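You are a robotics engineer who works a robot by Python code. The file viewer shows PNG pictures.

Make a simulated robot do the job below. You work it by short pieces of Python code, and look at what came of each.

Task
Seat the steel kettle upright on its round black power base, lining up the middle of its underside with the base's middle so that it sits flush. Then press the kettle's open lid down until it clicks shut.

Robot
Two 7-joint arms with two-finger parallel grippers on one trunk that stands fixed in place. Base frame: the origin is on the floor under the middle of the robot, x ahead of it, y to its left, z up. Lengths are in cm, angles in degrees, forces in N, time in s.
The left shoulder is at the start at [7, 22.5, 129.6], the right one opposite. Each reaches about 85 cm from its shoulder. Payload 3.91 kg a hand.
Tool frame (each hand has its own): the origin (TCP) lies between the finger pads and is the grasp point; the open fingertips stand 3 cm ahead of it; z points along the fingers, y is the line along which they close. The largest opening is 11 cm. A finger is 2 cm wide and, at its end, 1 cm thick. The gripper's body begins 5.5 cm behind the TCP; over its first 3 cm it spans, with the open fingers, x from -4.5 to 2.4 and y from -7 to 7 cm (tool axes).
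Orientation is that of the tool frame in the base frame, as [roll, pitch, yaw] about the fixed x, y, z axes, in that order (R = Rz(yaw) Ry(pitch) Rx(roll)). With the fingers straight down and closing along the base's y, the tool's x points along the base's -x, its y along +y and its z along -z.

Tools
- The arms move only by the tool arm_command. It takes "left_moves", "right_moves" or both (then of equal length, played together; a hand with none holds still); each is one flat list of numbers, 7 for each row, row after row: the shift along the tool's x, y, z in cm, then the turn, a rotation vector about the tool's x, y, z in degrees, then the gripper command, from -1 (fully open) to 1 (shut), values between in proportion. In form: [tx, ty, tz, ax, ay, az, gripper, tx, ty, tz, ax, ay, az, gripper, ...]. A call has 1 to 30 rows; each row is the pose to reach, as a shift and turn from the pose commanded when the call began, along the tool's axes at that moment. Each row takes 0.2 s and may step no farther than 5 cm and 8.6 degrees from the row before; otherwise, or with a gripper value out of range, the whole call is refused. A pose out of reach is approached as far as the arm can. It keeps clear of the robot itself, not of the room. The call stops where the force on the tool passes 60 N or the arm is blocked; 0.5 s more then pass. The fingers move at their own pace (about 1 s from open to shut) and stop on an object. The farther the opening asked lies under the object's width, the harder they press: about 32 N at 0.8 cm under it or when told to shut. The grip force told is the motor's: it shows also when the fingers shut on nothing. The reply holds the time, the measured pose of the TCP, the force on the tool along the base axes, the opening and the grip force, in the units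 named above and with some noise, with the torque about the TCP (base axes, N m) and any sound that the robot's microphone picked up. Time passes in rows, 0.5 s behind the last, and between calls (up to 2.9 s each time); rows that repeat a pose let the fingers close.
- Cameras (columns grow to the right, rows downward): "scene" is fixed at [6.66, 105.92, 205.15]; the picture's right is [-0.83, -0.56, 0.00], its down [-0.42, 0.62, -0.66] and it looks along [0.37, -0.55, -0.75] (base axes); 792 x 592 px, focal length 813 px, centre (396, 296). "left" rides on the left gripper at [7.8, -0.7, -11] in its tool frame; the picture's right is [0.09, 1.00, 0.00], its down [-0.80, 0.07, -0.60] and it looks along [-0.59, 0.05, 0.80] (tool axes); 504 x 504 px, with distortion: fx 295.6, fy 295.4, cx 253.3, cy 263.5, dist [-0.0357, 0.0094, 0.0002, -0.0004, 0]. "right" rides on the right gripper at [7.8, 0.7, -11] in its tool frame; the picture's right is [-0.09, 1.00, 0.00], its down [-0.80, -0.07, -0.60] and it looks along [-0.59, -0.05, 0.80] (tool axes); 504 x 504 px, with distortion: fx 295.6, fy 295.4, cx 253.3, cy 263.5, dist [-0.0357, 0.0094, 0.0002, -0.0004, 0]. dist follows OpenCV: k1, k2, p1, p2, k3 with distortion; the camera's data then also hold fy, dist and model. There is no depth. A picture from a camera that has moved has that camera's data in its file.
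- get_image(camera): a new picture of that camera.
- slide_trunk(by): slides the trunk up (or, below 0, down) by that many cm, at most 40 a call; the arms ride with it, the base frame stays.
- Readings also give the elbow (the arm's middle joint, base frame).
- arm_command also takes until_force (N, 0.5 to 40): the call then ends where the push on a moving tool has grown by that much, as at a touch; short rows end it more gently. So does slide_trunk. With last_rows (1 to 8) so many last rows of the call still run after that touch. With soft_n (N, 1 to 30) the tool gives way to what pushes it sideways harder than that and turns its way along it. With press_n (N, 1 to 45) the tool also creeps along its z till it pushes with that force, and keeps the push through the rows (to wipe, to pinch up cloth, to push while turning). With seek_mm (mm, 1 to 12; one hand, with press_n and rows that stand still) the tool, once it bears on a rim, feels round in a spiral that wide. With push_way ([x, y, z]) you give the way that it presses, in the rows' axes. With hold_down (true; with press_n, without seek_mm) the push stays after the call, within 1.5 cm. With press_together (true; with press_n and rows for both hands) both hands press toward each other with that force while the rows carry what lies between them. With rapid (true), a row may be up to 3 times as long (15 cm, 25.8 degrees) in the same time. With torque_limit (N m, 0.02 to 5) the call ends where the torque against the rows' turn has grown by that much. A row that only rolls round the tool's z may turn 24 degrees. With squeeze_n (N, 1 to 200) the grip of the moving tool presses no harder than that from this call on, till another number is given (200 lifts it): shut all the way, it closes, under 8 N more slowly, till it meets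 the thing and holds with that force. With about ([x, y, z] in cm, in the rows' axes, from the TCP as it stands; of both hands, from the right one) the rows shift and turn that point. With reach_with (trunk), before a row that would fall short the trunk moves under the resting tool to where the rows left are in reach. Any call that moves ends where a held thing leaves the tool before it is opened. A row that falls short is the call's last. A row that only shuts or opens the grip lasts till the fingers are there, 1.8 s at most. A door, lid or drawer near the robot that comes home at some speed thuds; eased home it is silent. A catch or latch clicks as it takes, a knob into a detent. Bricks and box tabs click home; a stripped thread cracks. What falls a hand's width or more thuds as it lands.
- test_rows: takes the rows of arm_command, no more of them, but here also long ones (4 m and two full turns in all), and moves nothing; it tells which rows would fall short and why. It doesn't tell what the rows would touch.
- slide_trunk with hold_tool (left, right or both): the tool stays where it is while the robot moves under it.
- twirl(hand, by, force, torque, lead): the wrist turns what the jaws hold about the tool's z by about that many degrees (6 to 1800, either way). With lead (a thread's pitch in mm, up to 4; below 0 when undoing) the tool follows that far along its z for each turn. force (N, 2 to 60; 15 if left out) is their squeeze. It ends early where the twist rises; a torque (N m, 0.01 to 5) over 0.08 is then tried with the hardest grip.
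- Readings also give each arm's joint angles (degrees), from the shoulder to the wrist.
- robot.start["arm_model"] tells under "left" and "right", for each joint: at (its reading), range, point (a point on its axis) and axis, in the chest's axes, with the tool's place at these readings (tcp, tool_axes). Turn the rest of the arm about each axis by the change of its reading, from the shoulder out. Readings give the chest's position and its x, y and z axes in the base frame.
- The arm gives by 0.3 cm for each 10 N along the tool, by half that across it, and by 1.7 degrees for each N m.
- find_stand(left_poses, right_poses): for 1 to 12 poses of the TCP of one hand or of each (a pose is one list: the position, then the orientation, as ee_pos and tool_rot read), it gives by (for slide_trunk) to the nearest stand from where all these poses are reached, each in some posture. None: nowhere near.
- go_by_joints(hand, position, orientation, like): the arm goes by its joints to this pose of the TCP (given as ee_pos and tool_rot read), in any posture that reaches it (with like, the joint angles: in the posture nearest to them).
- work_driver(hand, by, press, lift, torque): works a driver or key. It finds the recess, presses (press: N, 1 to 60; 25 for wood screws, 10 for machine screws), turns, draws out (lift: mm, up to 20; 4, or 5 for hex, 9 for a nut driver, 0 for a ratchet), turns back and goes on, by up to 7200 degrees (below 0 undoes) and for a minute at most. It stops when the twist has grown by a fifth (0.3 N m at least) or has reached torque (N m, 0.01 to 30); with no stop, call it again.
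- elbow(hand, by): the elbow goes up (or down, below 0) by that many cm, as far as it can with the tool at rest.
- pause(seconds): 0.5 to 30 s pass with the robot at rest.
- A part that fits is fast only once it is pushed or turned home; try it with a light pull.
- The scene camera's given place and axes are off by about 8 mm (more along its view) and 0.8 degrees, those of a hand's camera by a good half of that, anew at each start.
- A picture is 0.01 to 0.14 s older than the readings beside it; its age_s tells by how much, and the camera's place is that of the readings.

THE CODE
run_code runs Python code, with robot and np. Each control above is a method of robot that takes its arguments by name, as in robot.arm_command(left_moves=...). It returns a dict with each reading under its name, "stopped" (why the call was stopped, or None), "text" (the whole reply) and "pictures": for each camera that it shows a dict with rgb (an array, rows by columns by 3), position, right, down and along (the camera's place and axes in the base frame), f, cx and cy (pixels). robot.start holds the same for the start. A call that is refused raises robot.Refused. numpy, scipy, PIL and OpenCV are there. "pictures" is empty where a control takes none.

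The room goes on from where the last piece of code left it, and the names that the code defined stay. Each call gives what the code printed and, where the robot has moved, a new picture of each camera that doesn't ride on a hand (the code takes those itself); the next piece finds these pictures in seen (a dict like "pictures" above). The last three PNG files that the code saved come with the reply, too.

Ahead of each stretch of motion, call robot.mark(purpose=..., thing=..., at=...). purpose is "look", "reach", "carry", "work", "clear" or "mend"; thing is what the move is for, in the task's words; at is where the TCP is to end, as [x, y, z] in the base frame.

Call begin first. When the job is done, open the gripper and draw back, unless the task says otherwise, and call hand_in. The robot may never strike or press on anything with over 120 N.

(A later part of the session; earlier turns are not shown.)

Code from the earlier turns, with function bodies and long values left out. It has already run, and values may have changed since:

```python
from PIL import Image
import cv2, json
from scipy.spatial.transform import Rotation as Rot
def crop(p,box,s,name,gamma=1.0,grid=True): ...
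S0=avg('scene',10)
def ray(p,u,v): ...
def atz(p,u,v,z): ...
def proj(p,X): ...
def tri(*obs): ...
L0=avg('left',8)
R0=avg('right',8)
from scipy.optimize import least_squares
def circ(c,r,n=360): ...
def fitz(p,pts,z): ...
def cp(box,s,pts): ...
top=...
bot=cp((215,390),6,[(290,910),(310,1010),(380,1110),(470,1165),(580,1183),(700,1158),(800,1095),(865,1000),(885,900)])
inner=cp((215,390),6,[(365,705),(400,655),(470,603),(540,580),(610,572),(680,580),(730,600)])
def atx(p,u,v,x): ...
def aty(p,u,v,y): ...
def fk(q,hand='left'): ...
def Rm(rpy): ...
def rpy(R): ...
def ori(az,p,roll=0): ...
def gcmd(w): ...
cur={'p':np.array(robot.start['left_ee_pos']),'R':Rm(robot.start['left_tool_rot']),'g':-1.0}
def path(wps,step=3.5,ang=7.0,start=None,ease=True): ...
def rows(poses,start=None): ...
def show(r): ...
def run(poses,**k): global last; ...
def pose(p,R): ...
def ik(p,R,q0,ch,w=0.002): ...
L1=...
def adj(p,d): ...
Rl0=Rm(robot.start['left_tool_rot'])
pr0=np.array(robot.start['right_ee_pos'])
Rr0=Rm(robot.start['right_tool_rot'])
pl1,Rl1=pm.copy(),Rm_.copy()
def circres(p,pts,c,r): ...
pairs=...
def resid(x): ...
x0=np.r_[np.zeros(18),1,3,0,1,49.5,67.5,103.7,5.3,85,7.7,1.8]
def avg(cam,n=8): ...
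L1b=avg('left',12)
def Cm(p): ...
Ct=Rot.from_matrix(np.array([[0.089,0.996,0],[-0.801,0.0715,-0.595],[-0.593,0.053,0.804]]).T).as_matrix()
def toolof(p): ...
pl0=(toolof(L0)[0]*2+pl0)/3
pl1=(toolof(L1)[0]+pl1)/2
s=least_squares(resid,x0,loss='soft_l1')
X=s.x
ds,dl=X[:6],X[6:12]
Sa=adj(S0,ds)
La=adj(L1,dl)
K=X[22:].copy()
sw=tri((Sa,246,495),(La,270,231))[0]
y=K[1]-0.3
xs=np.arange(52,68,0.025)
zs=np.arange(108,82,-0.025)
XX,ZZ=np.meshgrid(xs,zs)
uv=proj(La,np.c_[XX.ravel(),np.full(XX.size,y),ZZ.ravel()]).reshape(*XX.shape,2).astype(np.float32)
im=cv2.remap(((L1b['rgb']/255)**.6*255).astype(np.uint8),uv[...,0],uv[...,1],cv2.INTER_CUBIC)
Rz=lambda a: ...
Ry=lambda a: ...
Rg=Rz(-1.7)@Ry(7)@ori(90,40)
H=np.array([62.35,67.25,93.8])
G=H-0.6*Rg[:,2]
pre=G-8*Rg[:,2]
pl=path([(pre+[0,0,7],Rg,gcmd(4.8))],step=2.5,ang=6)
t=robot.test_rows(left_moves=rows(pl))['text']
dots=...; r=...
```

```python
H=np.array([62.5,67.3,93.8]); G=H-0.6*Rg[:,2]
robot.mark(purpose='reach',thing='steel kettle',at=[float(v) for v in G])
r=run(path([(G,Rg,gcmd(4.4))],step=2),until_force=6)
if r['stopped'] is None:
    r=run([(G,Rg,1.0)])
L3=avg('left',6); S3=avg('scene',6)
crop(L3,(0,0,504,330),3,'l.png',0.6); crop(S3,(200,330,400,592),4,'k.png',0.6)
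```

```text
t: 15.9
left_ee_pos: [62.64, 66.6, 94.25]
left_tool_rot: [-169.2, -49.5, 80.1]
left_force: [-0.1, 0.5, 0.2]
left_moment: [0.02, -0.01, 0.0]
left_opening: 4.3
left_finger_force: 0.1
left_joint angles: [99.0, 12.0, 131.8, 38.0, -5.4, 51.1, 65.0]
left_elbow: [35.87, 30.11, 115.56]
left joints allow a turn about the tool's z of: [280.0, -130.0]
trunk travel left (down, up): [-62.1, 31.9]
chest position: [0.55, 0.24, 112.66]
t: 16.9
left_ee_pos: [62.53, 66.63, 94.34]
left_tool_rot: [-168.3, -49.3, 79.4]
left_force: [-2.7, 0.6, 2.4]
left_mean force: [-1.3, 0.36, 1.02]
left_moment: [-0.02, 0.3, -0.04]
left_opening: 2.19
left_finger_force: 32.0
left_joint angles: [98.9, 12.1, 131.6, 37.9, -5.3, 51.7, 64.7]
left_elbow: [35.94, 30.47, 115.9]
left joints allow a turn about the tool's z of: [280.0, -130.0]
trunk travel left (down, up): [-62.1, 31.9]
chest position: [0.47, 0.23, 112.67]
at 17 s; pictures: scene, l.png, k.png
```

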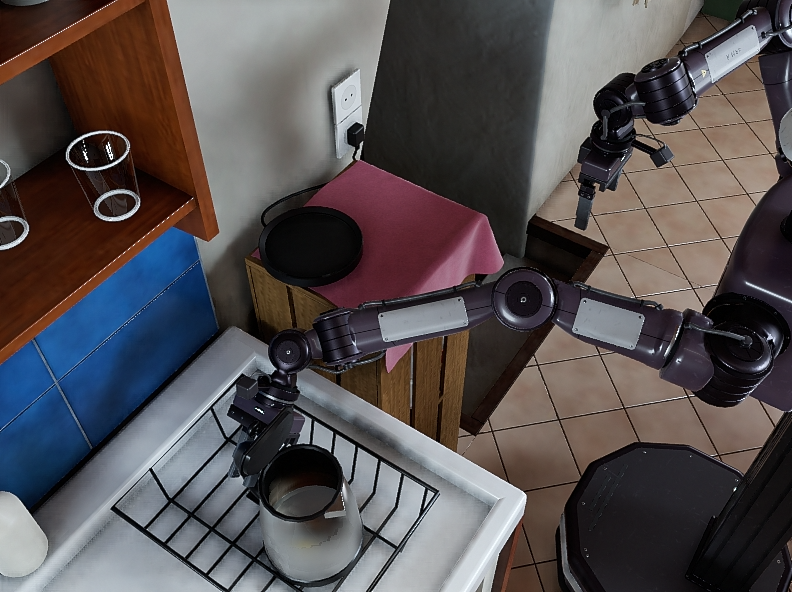

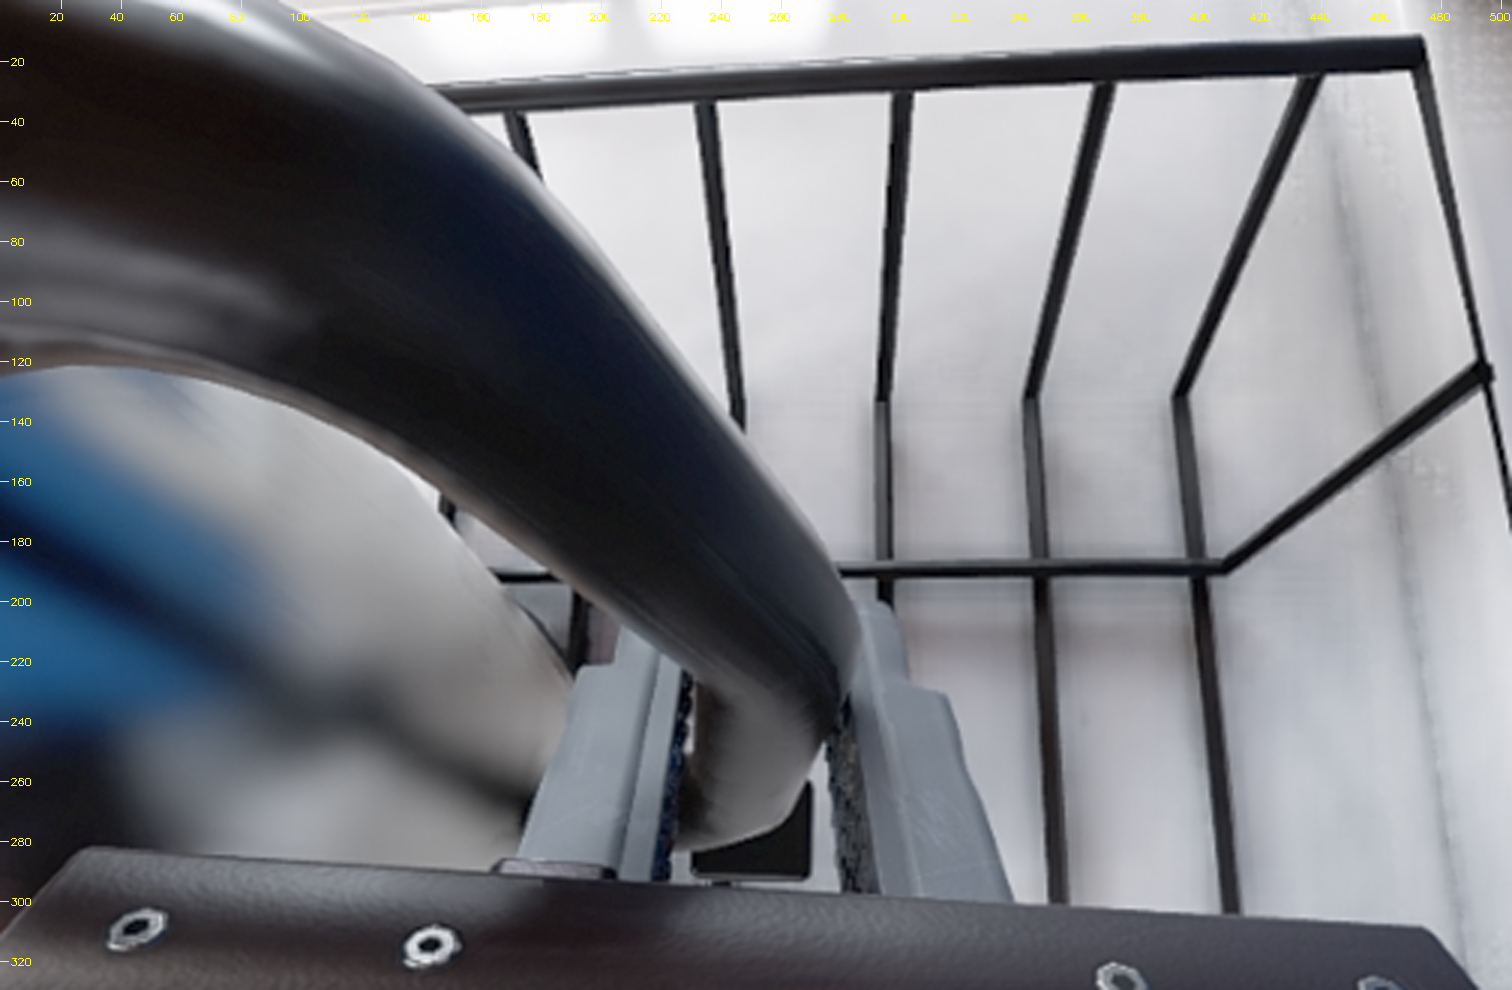

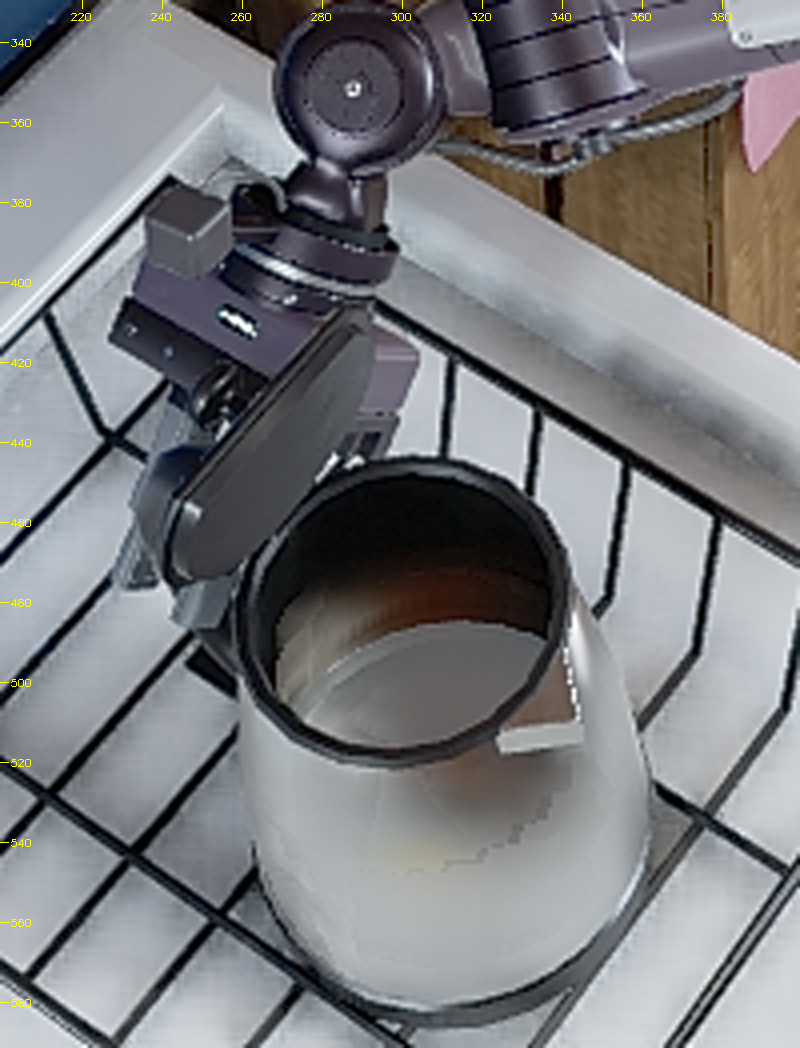

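```python
robot.mark(purpose='carry',thing='steel kettle',at=[float(v) for v in G+[0,0,4]])
r=run(path([(G+[0,0,4],Ry(2)@Rg,1.0)],step=1.0))
L4=avg('left',6); S4=avg('scene',6)
crop(L4,(0,0,504,330),3,'l.png',0.6); crop(S4,(200,330,400,592),4,'k.png',0.6)
```

```text
t: 19.7
left_ee_pos: [62.59, 66.64, 98.39]
left_tool_rot: [-166.7, -49.3, 78.3]
left_force: [-0.7, 1.3, -12.9]
left_moment: [-0.1, -1.19, 0.0]
left_opening: 2.76
left_finger_force: 32.5
left_joint angles: [103.2, 10.8, 129.4, 39.6, -4.1, 54.2, 62.5]
left_elbow: [35.57, 29.96, 117.84]
left joints allow a turn about the tool's z of: [280.0, -130.0]
trunk travel left (down, up): [-62.1, 31.9]
chest position: [0.6, 0.36, 112.59]
at 20 s; pictures: scene, l.png, k.png
```

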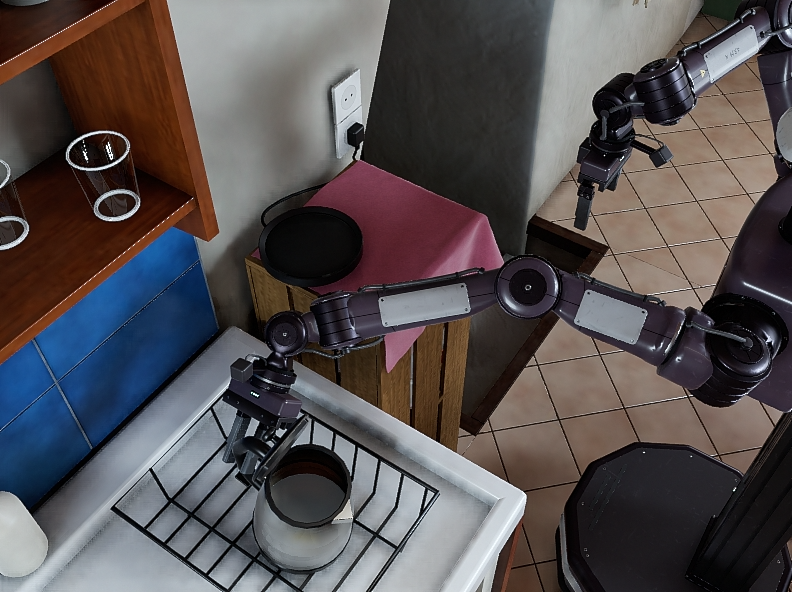

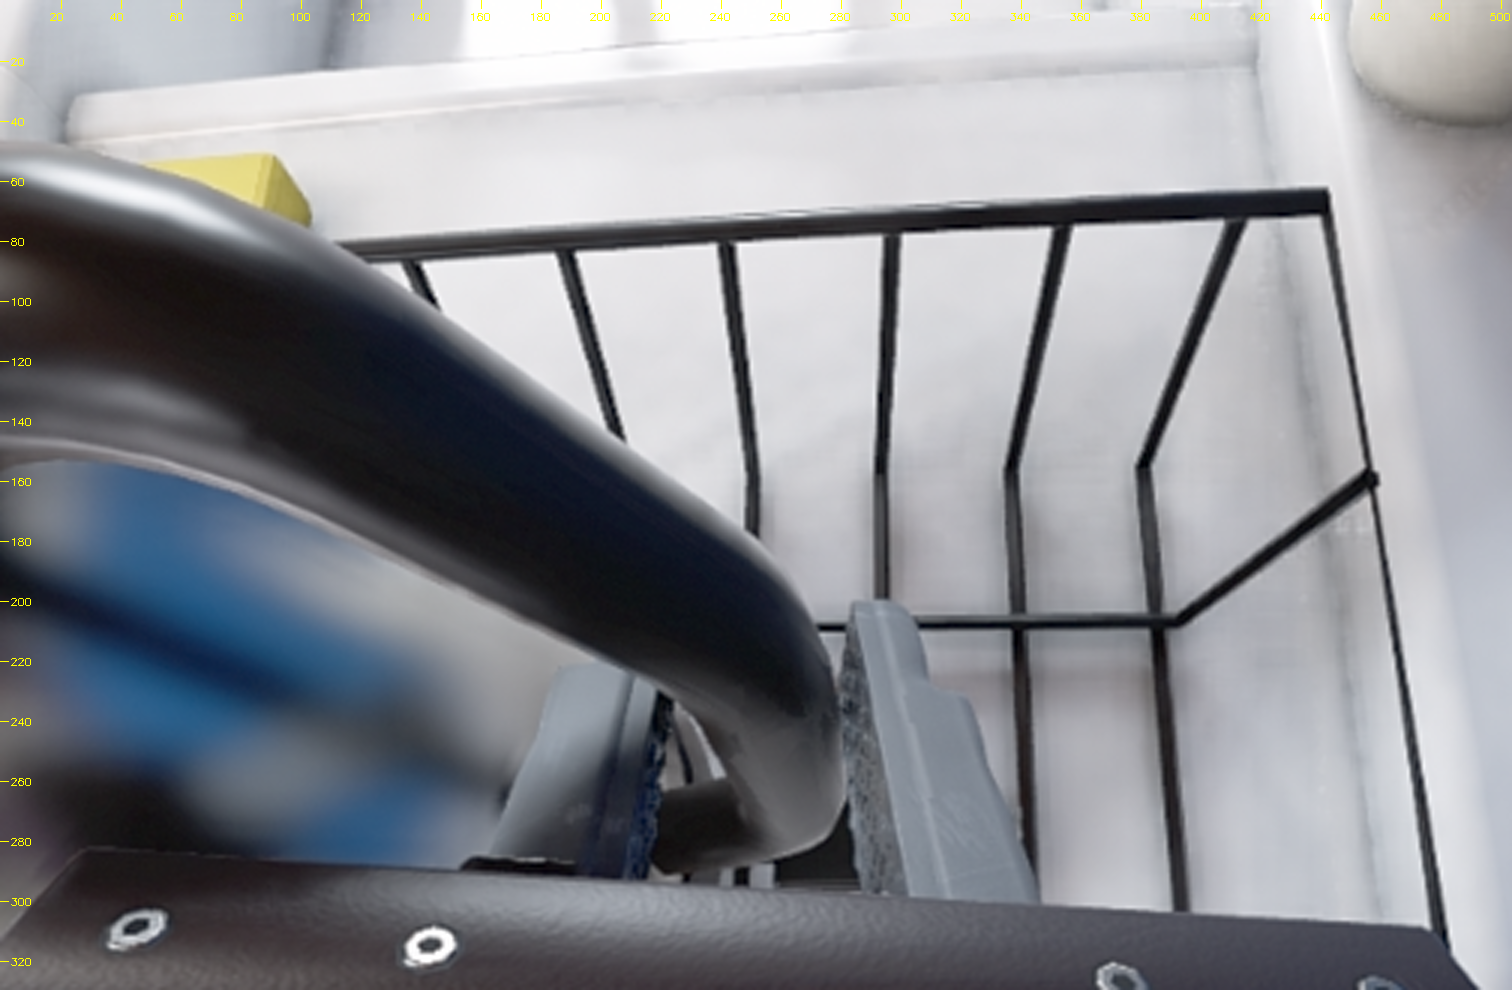

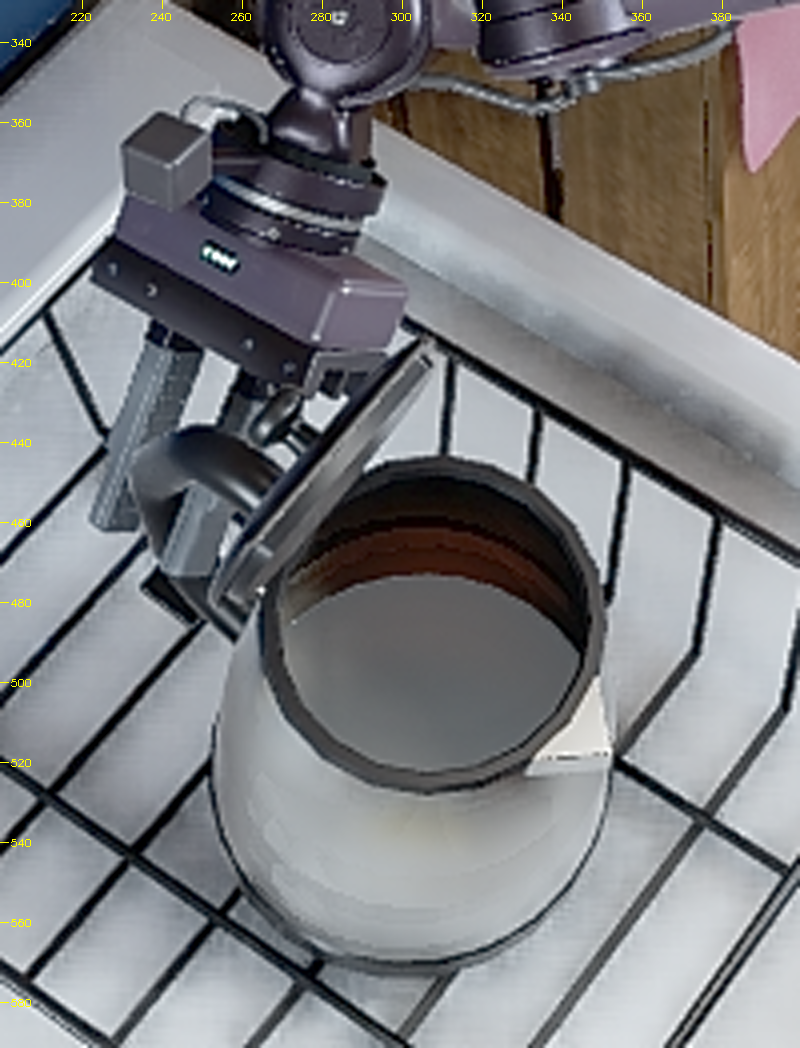

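```python
Rk0=Rz(-1.7); tk0=np.array([K[0],K[1],K[4]]); Hk=K[2]-K[4]
print(Hk,fitz(Sa,top,K[2]-0.3),fitz(Sa,bot,K[4]))
for z in (87,88,89,90,91,92):
    Q=np.array([atz(Sa,u,v,z) for u,v in inner])[:,:2]; print(z,np.linalg.norm(Q-K[:2],axis=1))
crop(S4,(215,390,385,592),6,'k.png',0.6)
S4b=avg('scene',4); print(np.abs(S4b['rgb']-S4['rgb'])[400:590,220:370].mean())
```

```text
19.23144219406018 (array([50.04, 67.7 ,  6.05]), np.float64(0.1927460069367104)) (array([50.01, 67.34,  7.87]), np.float64(0.11356018078645036))
87 [7.18 7.52 7.79 7.84 7.92 7.98 7.93]
88 [6.77 7.04 7.25 7.29 7.39 7.49 7.5 ]
89 [6.38 6.57 6.71 6.74 6.86 7.02 7.08]
90 [6.01 6.11 6.18 6.19 6.33 6.55 6.69]
91 [5.66 5.66 5.65 5.64 5.81 6.1  6.31]
92 [5.34 5.24 5.12 5.09 5.29 5.66 5.96]
0.38479727095516575
at 20 s; pictures: k.png
```

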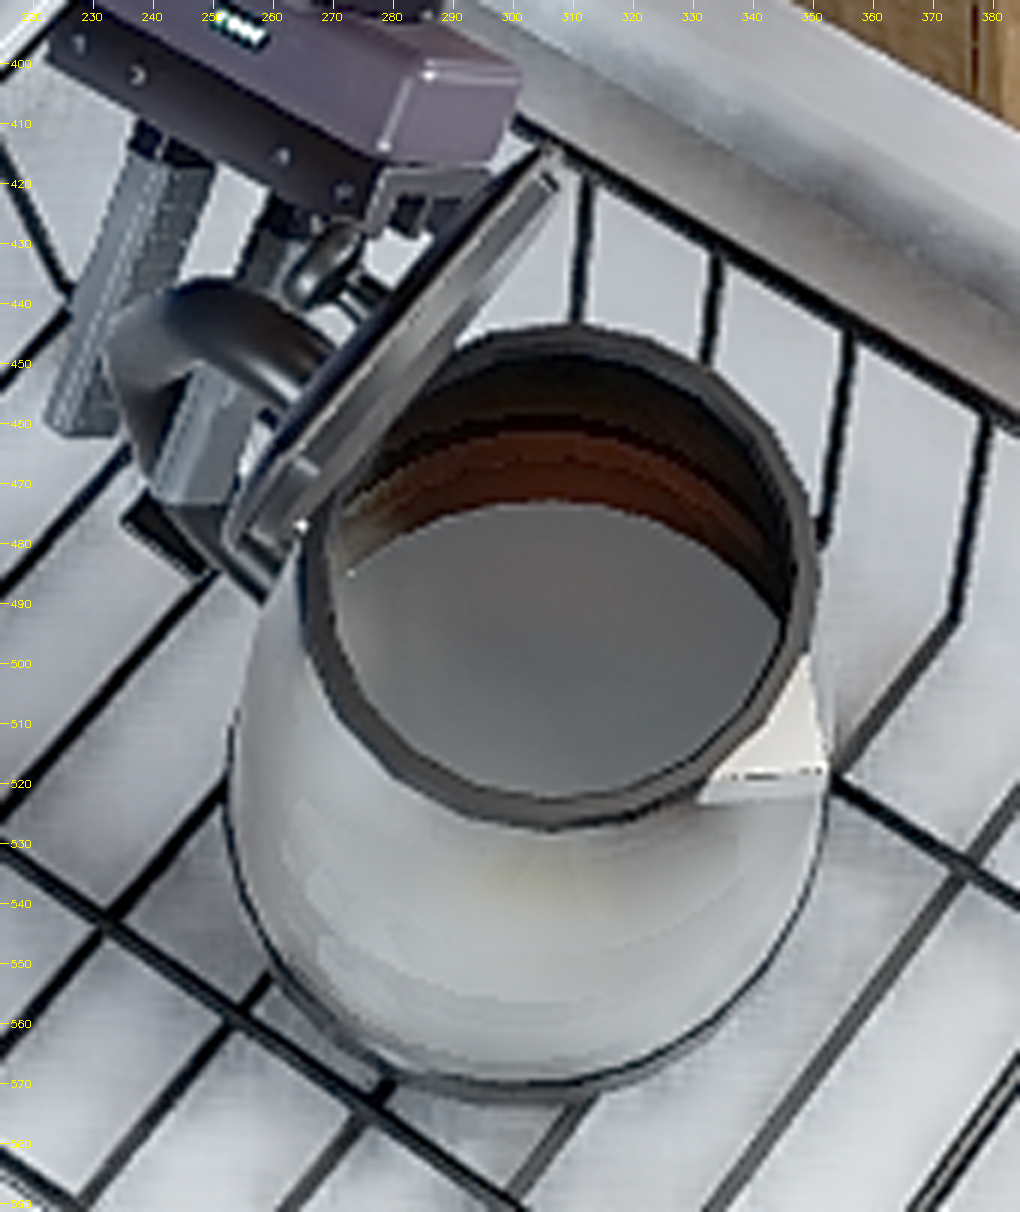

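```python
def curve_res(p,pts,Pw):
    uv=proj(p,Pw); out=[]
    for q in np.array(pts):
        i=np.argmin(np.linalg.norm(uv-q,axis=1)); T=uv[(i+1)%len(uv)]-uv[i-1]; T/=np.linalg.norm(T); e=q-uv[i]; out.append(e[0]*T[1]-e[1]*T[0])
    return np.array(out)
tok=lambda Pw:(np.atleast_2d(Pw)-tk0)@Rk0
ft_=fitz(Sa,top,K[2]-0.3)[0]; fb_=fitz(Sa,bot,K[4]+0.3)[0]
mTop=tok(circ((*ft_[:2],K[2]-0.3),ft_[2],720)); mBot=tok(circ((*fb_[:2],K[4]+0.3),fb_[2],720))
mSp=tok(tri((Sa,344.5,510.5),(La,24.5,76))[0]); mSw=tok(atz(Sa,246,495,85.83))
def fitpose(toppts,botpts,sp,sw,Hw,R0_,t0_,wH=(0.3,0.5,0.8)):
    def f(x):
        R=Rot.from_rotvec(x[3:]).as_matrix()@R0_; t=t0_+x[:3]; W=lambda M:M@R.T+t
        r=list(curve_res(Sa,toppts,W(mTop)))+list(curve_res(Sa,botpts,W(mBot)))
        if sp: r+=list(proj(Sa,W(mSp))[0]-sp)
        if sw: r+=list(proj(Sa,W(mSw))[0]-sw)
        r+=list((W(tok(H))[0]-Hw)/wH); return np.array(r)
    s=least_squares(f,np.zeros(6)); R=Rot.from_rotvec(s.x[3:]).as_matrix()@R0_; t=t0_+s.x[:3]
    print('t',t,'axis',R[:,2],'tilt',np.degrees(np.arccos(R[2,2])),'rpy',rpy(R),'res',s.fun.round(1)); return R,t
top4=cp((215,390),6,[(575,322),(680,350),(765,415),(812,510),(818,600),(680,805),(555,830),(450,812),(370,760),(315,680),(297,590)])
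bot4=cp((215,390),6,[(222,800),(240,915),(300,1015),(400,1082),(520,1103),(640,1085),(730,1025),(800,925),(828,830)])
Rk4,tk4=fitpose(top4,bot4,(352,517),(234.7,476.3),H+[0,0,4],Rk0,tk0+[2,0,2])
B=circ((0,0,0),7.85)@Rk4.T+tk4; print(B[B[:,2].argmin()],'rest z',K[4]); print('com guess',[tk4+Rk4@[0.5,0,h] for h in (4,6,8)])
print(toolof(L3)[0],rpy(toolof(L3)[1]),toolof(L4)[0],rpy(toolof(L4)[1]),rpy(cur['R']))
```

```text
t [52.28 67.17 85.72] axis [-0.21  0.04  0.98] tilt 12.5140074244999 rpy [ -2.45 -12.27  -0.2 ] res [-0.1 -0.1 -0.5 -0.2  0.  -0.8 -0.  -0.5 -0.5 -0.2  0.5 -0.7 -0.5 -0.5
  0.1  0.8 -0.3 -0.1  0.  -0.6  0.6  1.1 -0.4 -0.1 -0.1  0.6  0.3]
[44.77 68.69 84.02] rest z 83.90233817521296
com guess [array([51.92, 67.34, 89.73]), array([51.5 , 67.43, 91.69]), array([51.07, 67.52, 93.64])]
[62.52 66.72 94.31] [-168.05  -49.34   79.25] [62.66 66.72 98.38] [-166.71  -49.25   78.31] [-166.18  -49.11   77.75]
at 20 s; pictures: none, as the robot has not moved
```

```python
Rc=Rg@Rz(26)
pl=path([(G+[0,0,7],Rc,1.0)],step=1.0,ang=3.0)
t=robot.test_rows(left_moves=rows(pl))['text']; print(t)
if 'every row' in t:
    robot.mark(purpose='carry',thing='steel kettle',at=[float(v) for v in G+[0,0,7]])
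    r=run(pl)
    L5=avg('left',6); S5=avg('scene',6)
    crop(L5,(0,0,504,330),3,'l.png',0.6); crop(S5,(200,360,370,580),6,'k.png',0.6)
```

```text
every row is in reach
t: 22.4
left_ee_pos: [62.18, 66.44, 101.58]
left_tool_rot: [-145.1, -39.3, 46.2]
left_force: [-1.2, 1.6, -3.0]
left_moment: [0.03, -0.02, 0.05]
left_opening: 2.14
left_finger_force: 32.1
left_joint angles: [106.2, 8.6, 121.9, 42.9, 7.9, 53.0, 45.6]
left_elbow: [35.47, 28.69, 119.5]
left joints allow a turn about the tool's z of: [260.0, -160.0]
trunk travel left (down, up): [-62.1, 31.9]
chest position: [0.54, 0.19, 112.54]
heard: click
at 24 s; pictures: scene, l.png, k.png
```

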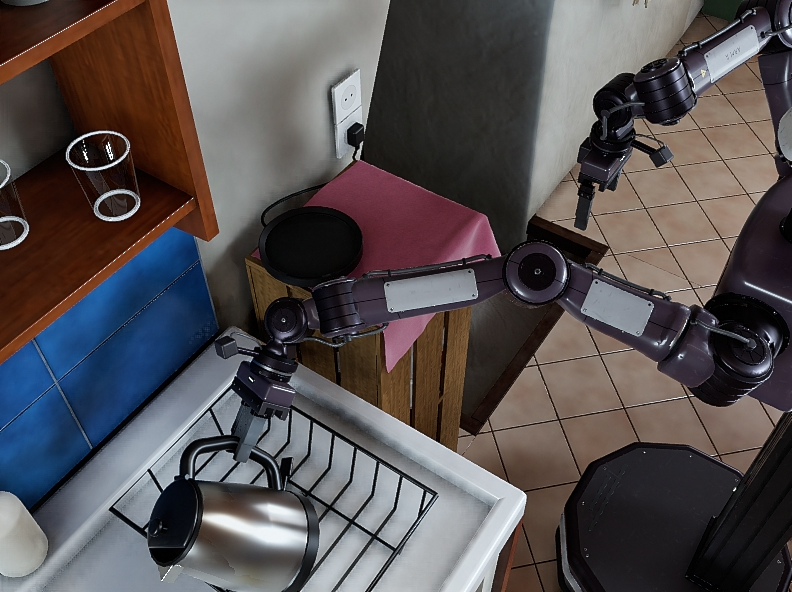

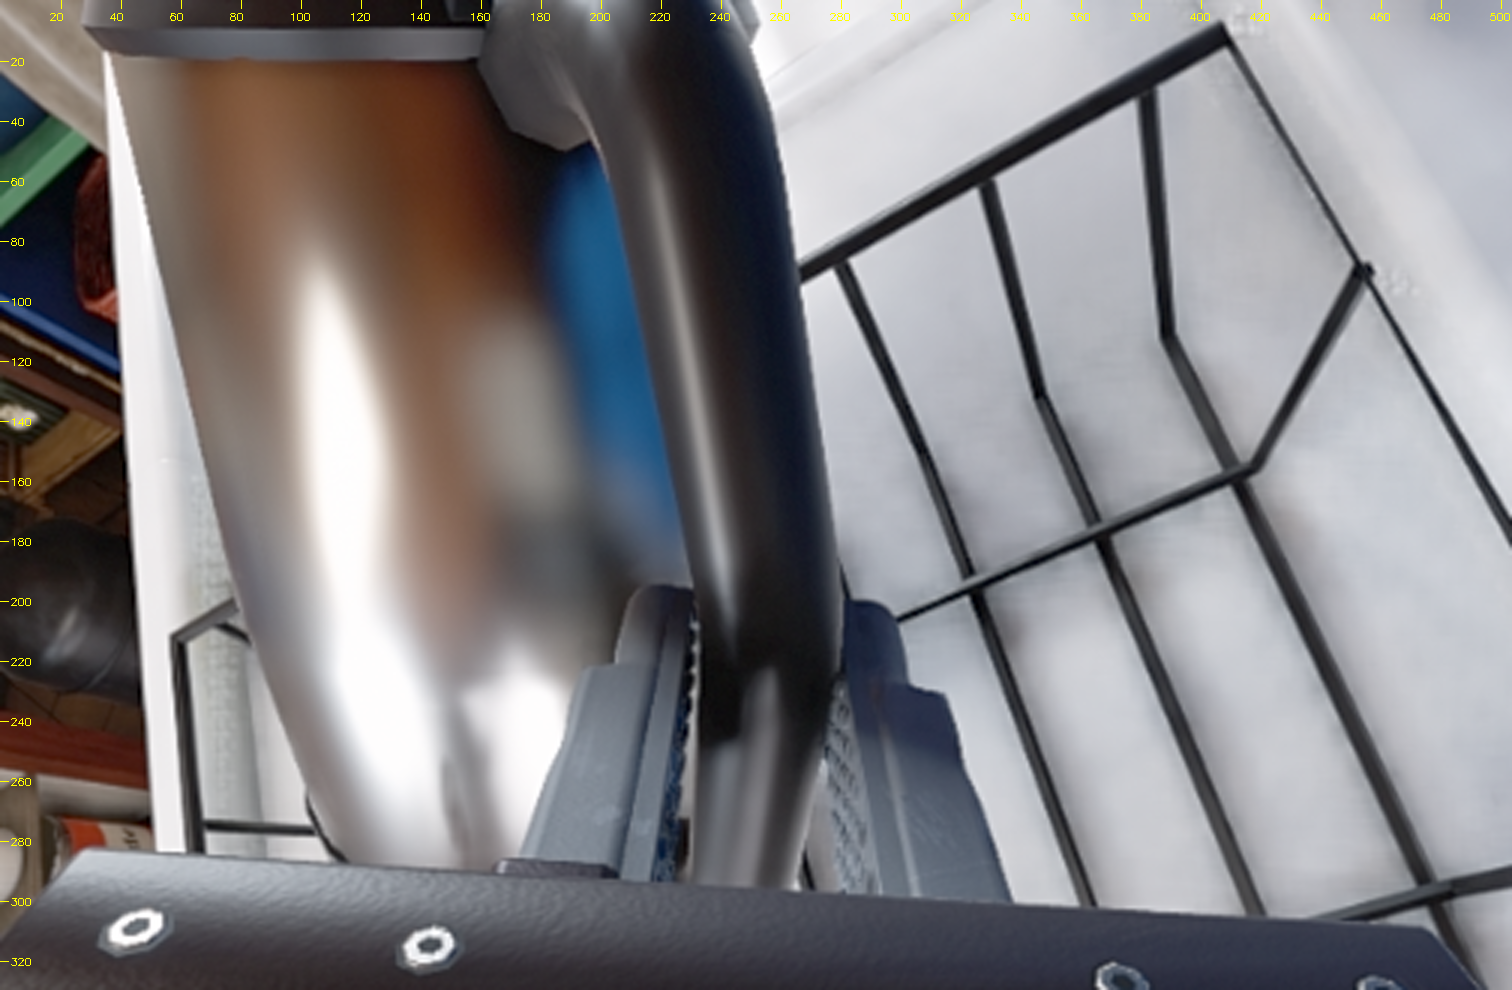

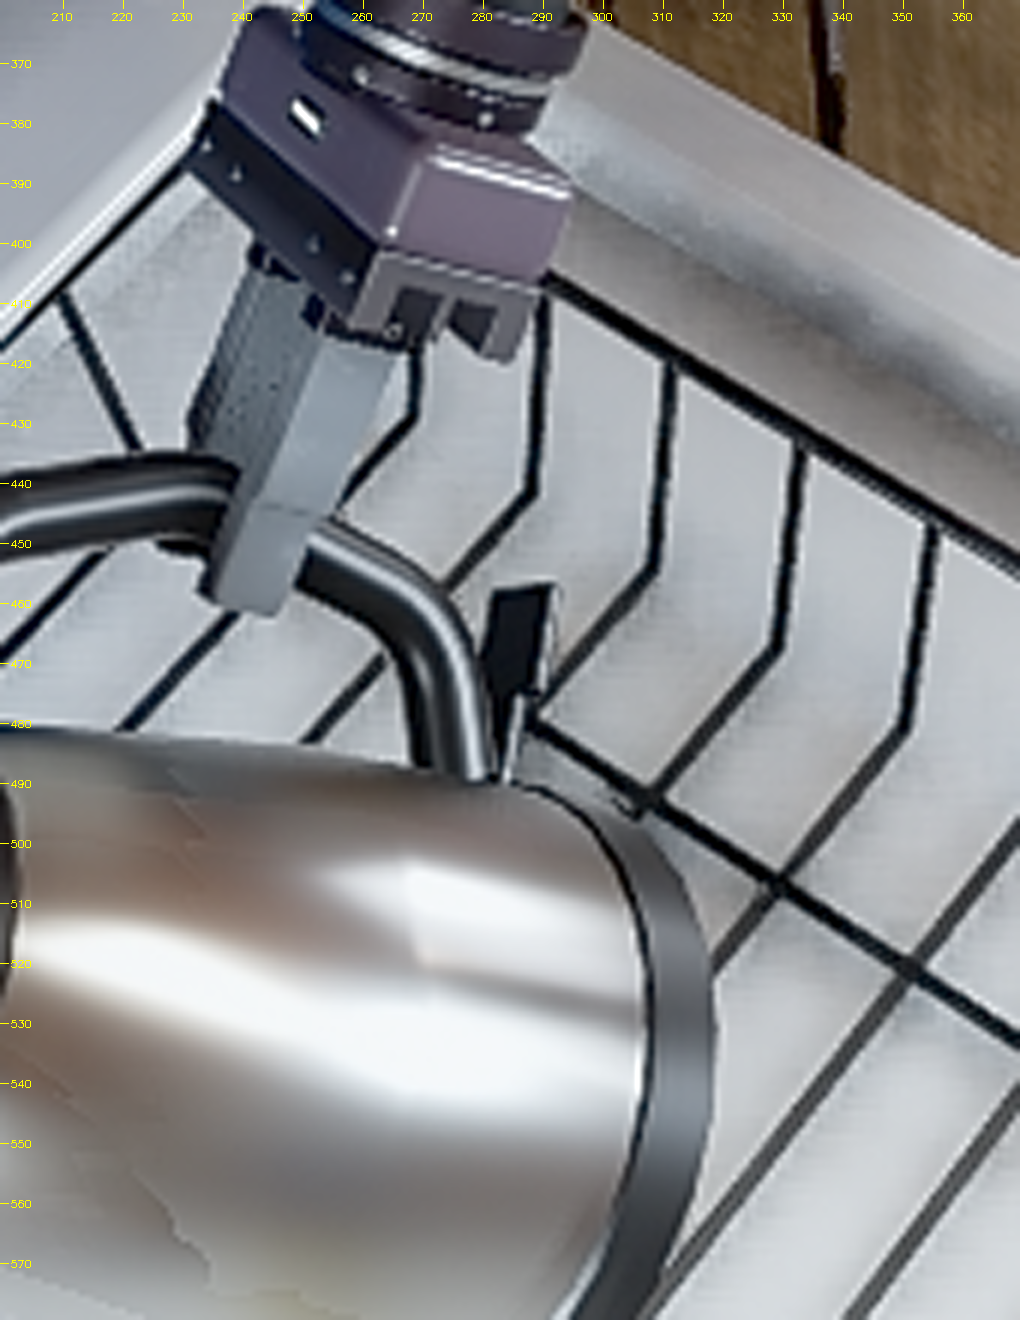

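```python
S5b=avg('scene',8); L5b=avg('left',6)
print(np.abs(S5b['rgb']-S5['rgb'])[400:590,120:370].mean())
crop(S5b,(100,400,350,592),6,'k.png',0.6)
d=np.abs(S5b['rgb']-S0['rgb']).max(2); Image.fromarray(np.clip(d*6,0,255).astype(np.uint8)).resize((1584,1184)).save('d.png')
crop(S5b,(0,290,540,592),3,'s.png',1.0)
```

```text
0.801293274853801
at 24 s; pictures: k.png, d.png, s.png
```

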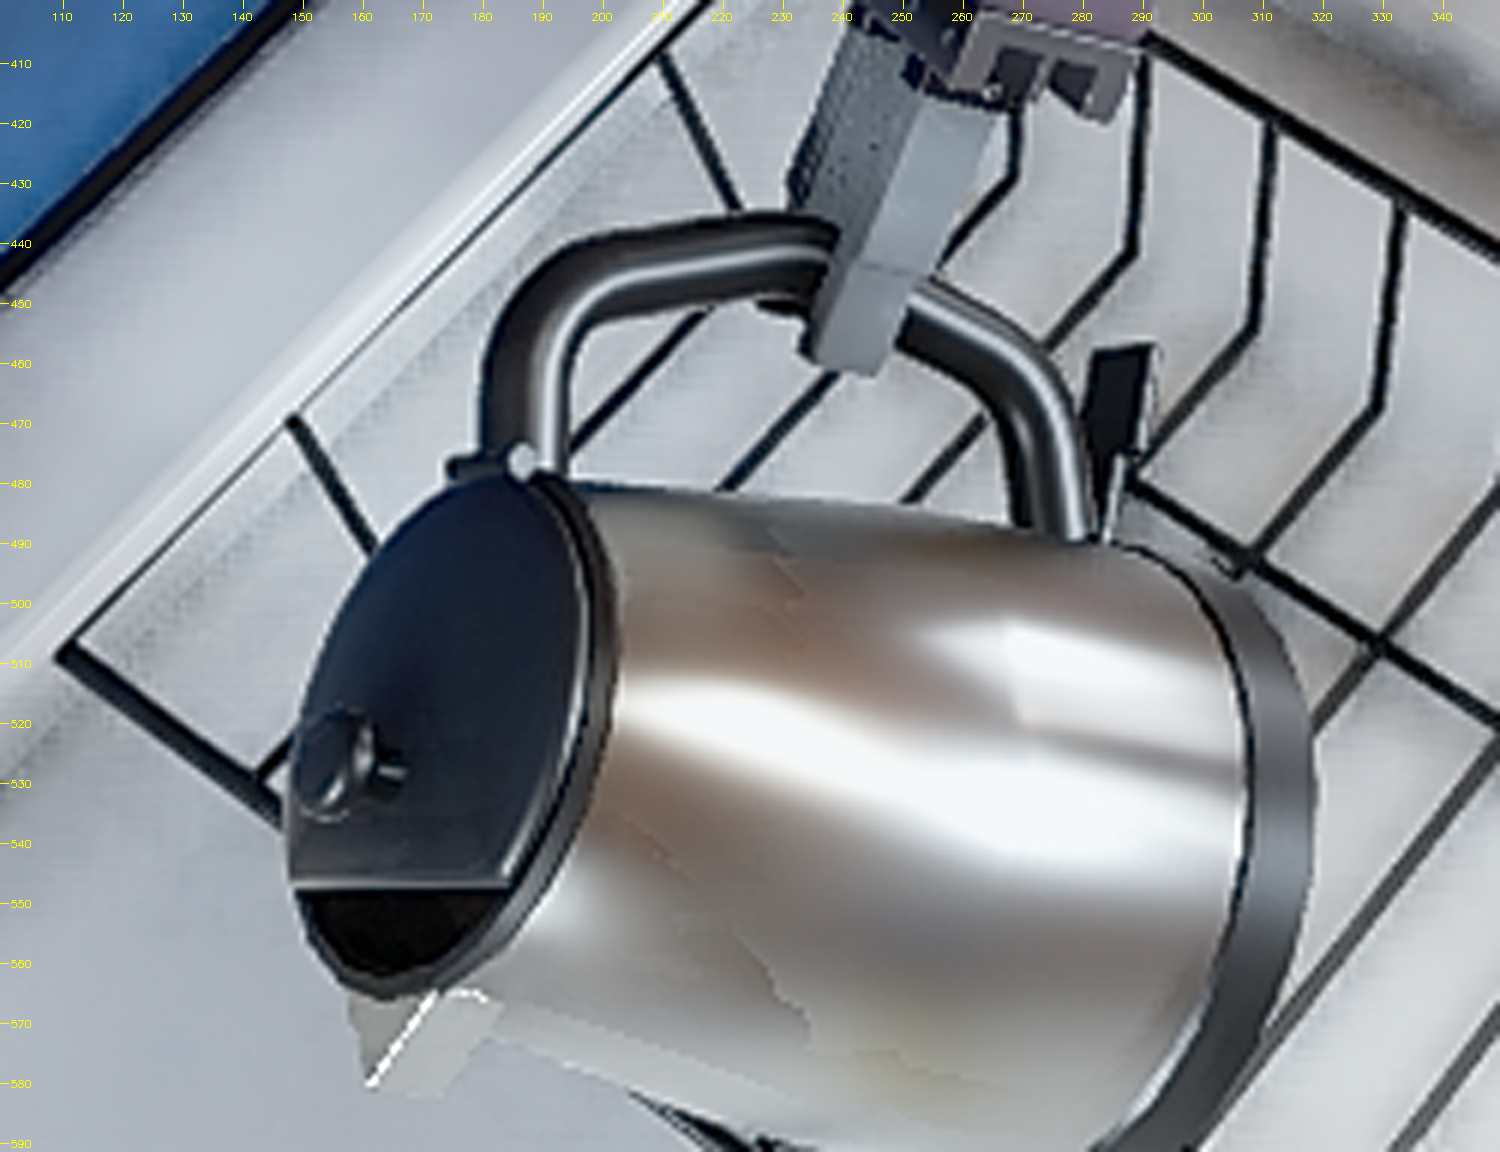

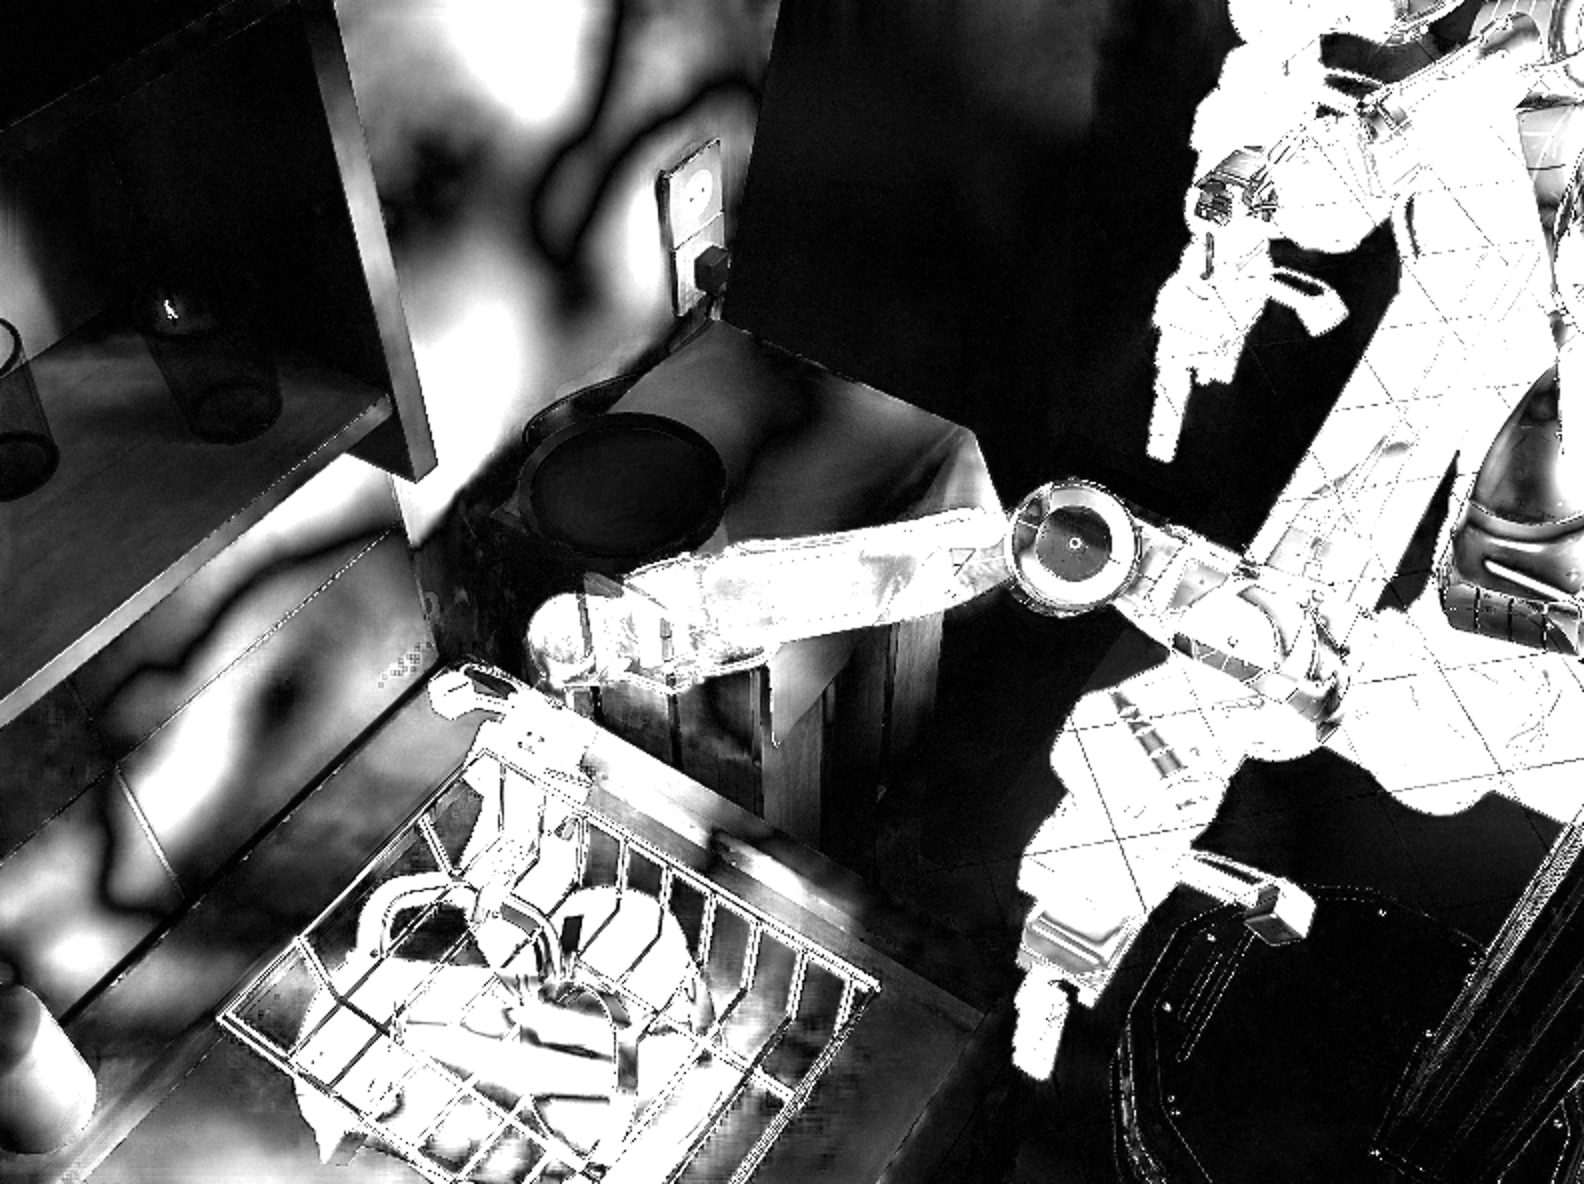

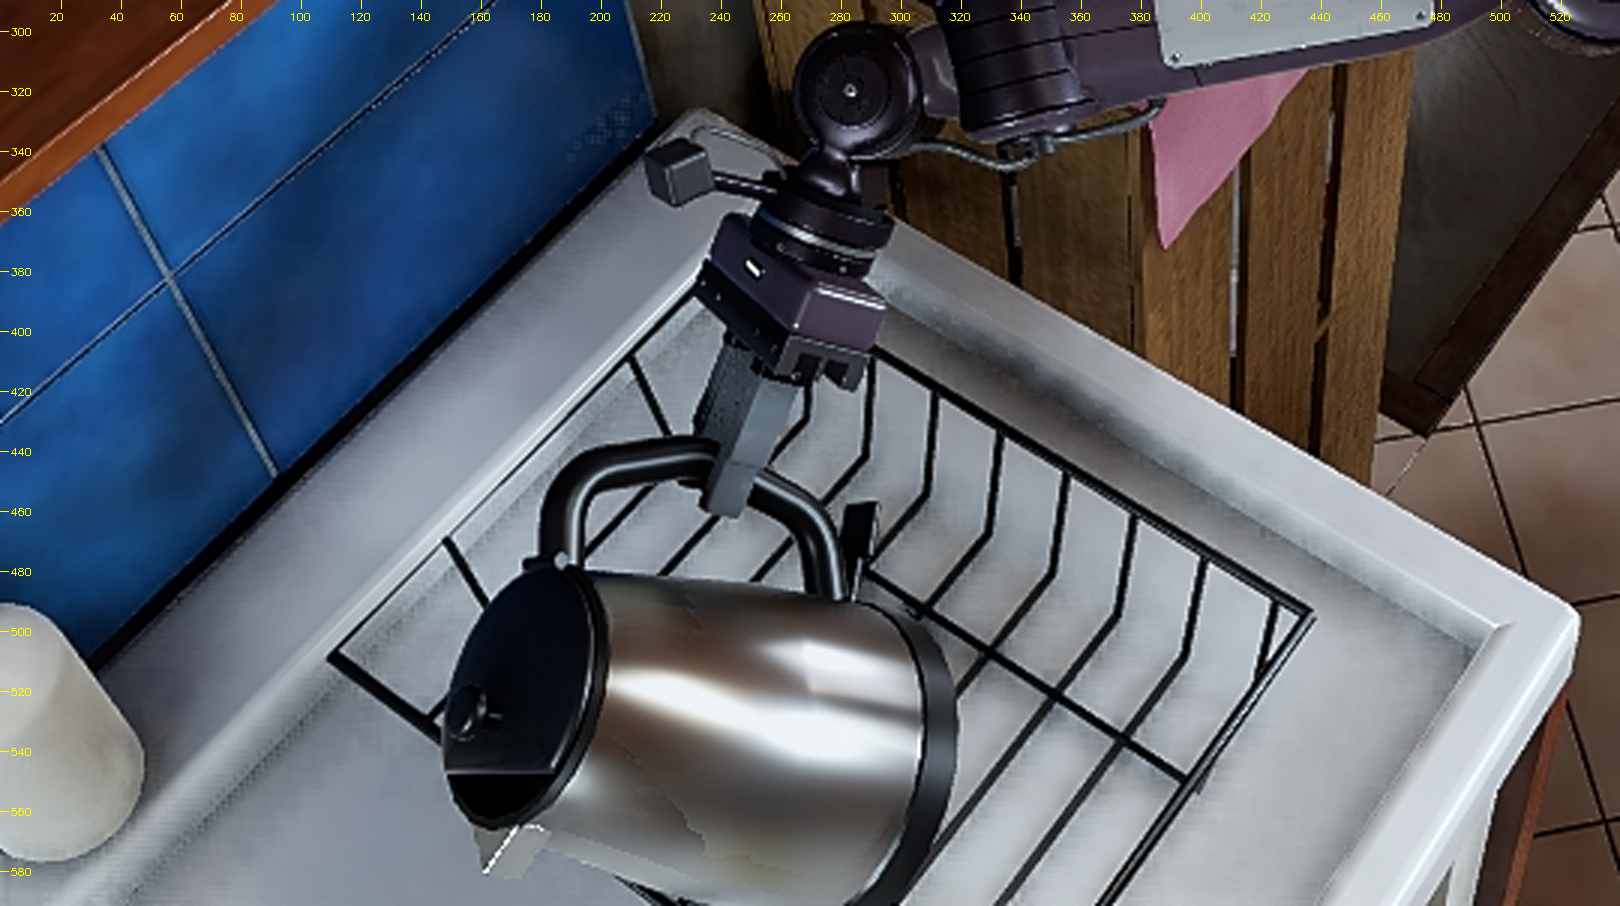

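```python
top5=cp((100,400),6,[(560,478),(600,520),(620,590),(620,690),(600,790),(560,880),(500,955),(440,990),(380,1000),(325,975),(293,915)])
bot5=cp((100,400),6,[(1240,585),(1290,650),(1316,750),(1316,850),(1295,960),(1250,1070),(1205,1140)])
tp5,tR5=toolof(L5b); print(tp5,tR5,rpy(tR5))
ax=np.array([0.45,0.65,0.6]);ax/=np.linalg.norm(ax); hx=np.array([0.5,-0.7,0.4]); hx-=ax*(hx@ax); hx/=np.linalg.norm(hx); Ri=np.c_[hx,np.cross(ax,hx),ax]
Hw=tp5+tR5[:,2]*0.9
Rk5,tk5=fitpose(top5,bot5,(161,579.5),(292.5,457),Hw,Ri,Hw-Ri@tok(H)[0],wH=(0.7,0.7,0.7))
print(Rk5); print('kettle axes in tool',tR5.T@Rk5,'tcp in kettle',Rk5.T@(tp5-tk5))
B=circ((0,0,0),7.85)@Rk5.T+tk5; print('lowest',B[B[:,2].argmin()]); print('com guess',[tk5+Rk5@[0.5,0,h] for h in (4,6,8)])
hl=np.array([(5.8,0,18.7),(9,0,19.1),(10.6,0,18),(12.65,0,12.5),(12.0,0,5.5),(10.8,0,3.7),(7.7,0,2.7)])
hl=np.array([np.interp(np.linspace(0,6,37),range(7),hl[:,i]) for i in range(3)]).T
model=np.vstack([mTop[::15],mBot[::15],hl,mSp,mSw])
def overlay(Sx,Lx,R,t,box,s=5):
    W=model@R.T+t
    c=crop(Sx,box,s,'k.png',0.6); dots(c,Sa,W,box,s); Image.fromarray(c).save('k.png')
    if Lx is not None:
        La_=adj(Lx,dl); c=crop(Lx,(0,0,504,330),3,'l.png',0.6); D=W-La_['position']; ok=(D@La_['along'])>0.55*np.linalg.norm(D,axis=1)
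        if ok.any(): dots(c,La_,W[ok],(0,0),3)
        Image.fromarray(c).save('l.png')
overlay(S5b,L5b,Rk5,tk5,(100,400,350,592))
# rack rim distance
print('rack',atz(Sa,110,508.5,91.6),atz(Sa,437,493,91.6),tri((Sa,111.5,507.5),(La,363,130)))
for x in range(50,66,2):
    q=Rk5.T@(np.array([x,83.0,91.6])-tk5); print(x,q,np.hypot(*q[:2])-(7.87-1.9*max(q[2]-1.5,0)/17.7))
```

```text
[ 62.15  66.58 101.55] [[ 0.54  0.84 -0.05]
 [ 0.56 -0.31  0.77]
 [ 0.63 -0.44 -0.64]] [-145.12  -39.24   46.24]
t [50.52 72.84 90.2 ] axis [0.49 0.5  0.72] tilt 44.0723935868377 rpy [-39.64 -21.1  -67.87] res [ 1.4  0.6  0.1 -0.5 -1.1 -1.  -0.1  1.5  1.  -1.9 -3.3 -0.6 -0.5 -0.1
  0.  -0.  -0.3 -0.8 -1.4  1.5 -1.7  0.4 -3.3 -0.5  1.2]
[[ 0.35  0.8   0.49]
 [-0.86  0.08  0.5 ]
 [ 0.36 -0.6   0.72]]
kettle axes in tool [[-0.07  0.1   0.99]
 [ 0.4   0.91 -0.06]
 [-0.91  0.39 -0.1 ]] tcp in kettle [13.58  2.06 10.69]
lowest [54.49 76.86 84.74]
com guess [array([52.65, 74.4 , 93.26]), array([53.62, 75.39, 94.69]), array([54.59, 76.39, 96.13])]
rack [75.94 83.45 91.6 ] [35.97 53.3  91.6 ] (array([76.02, 83.16, 91.42]), [0.03, 0.03])
50 [-8.46 -0.47  5.8 ] 1.064699531939568
52 [-7.76  1.13  6.77] 0.5359306322664681
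54 [-7.05  2.73  7.75] 0.36622030680322837
56 [-6.35  4.33  8.72] 0.5940726864746084
58 [-5.65  5.93  9.69] 1.20154250307941
60 [-4.95  7.53 10.66] 2.1252829113251597
62 [-4.24  9.13 11.64] 3.288394626136067
64 [-3.54 10.73 12.61] 4.623805988000621
at 24 s; pictures: k.png, l.png
```

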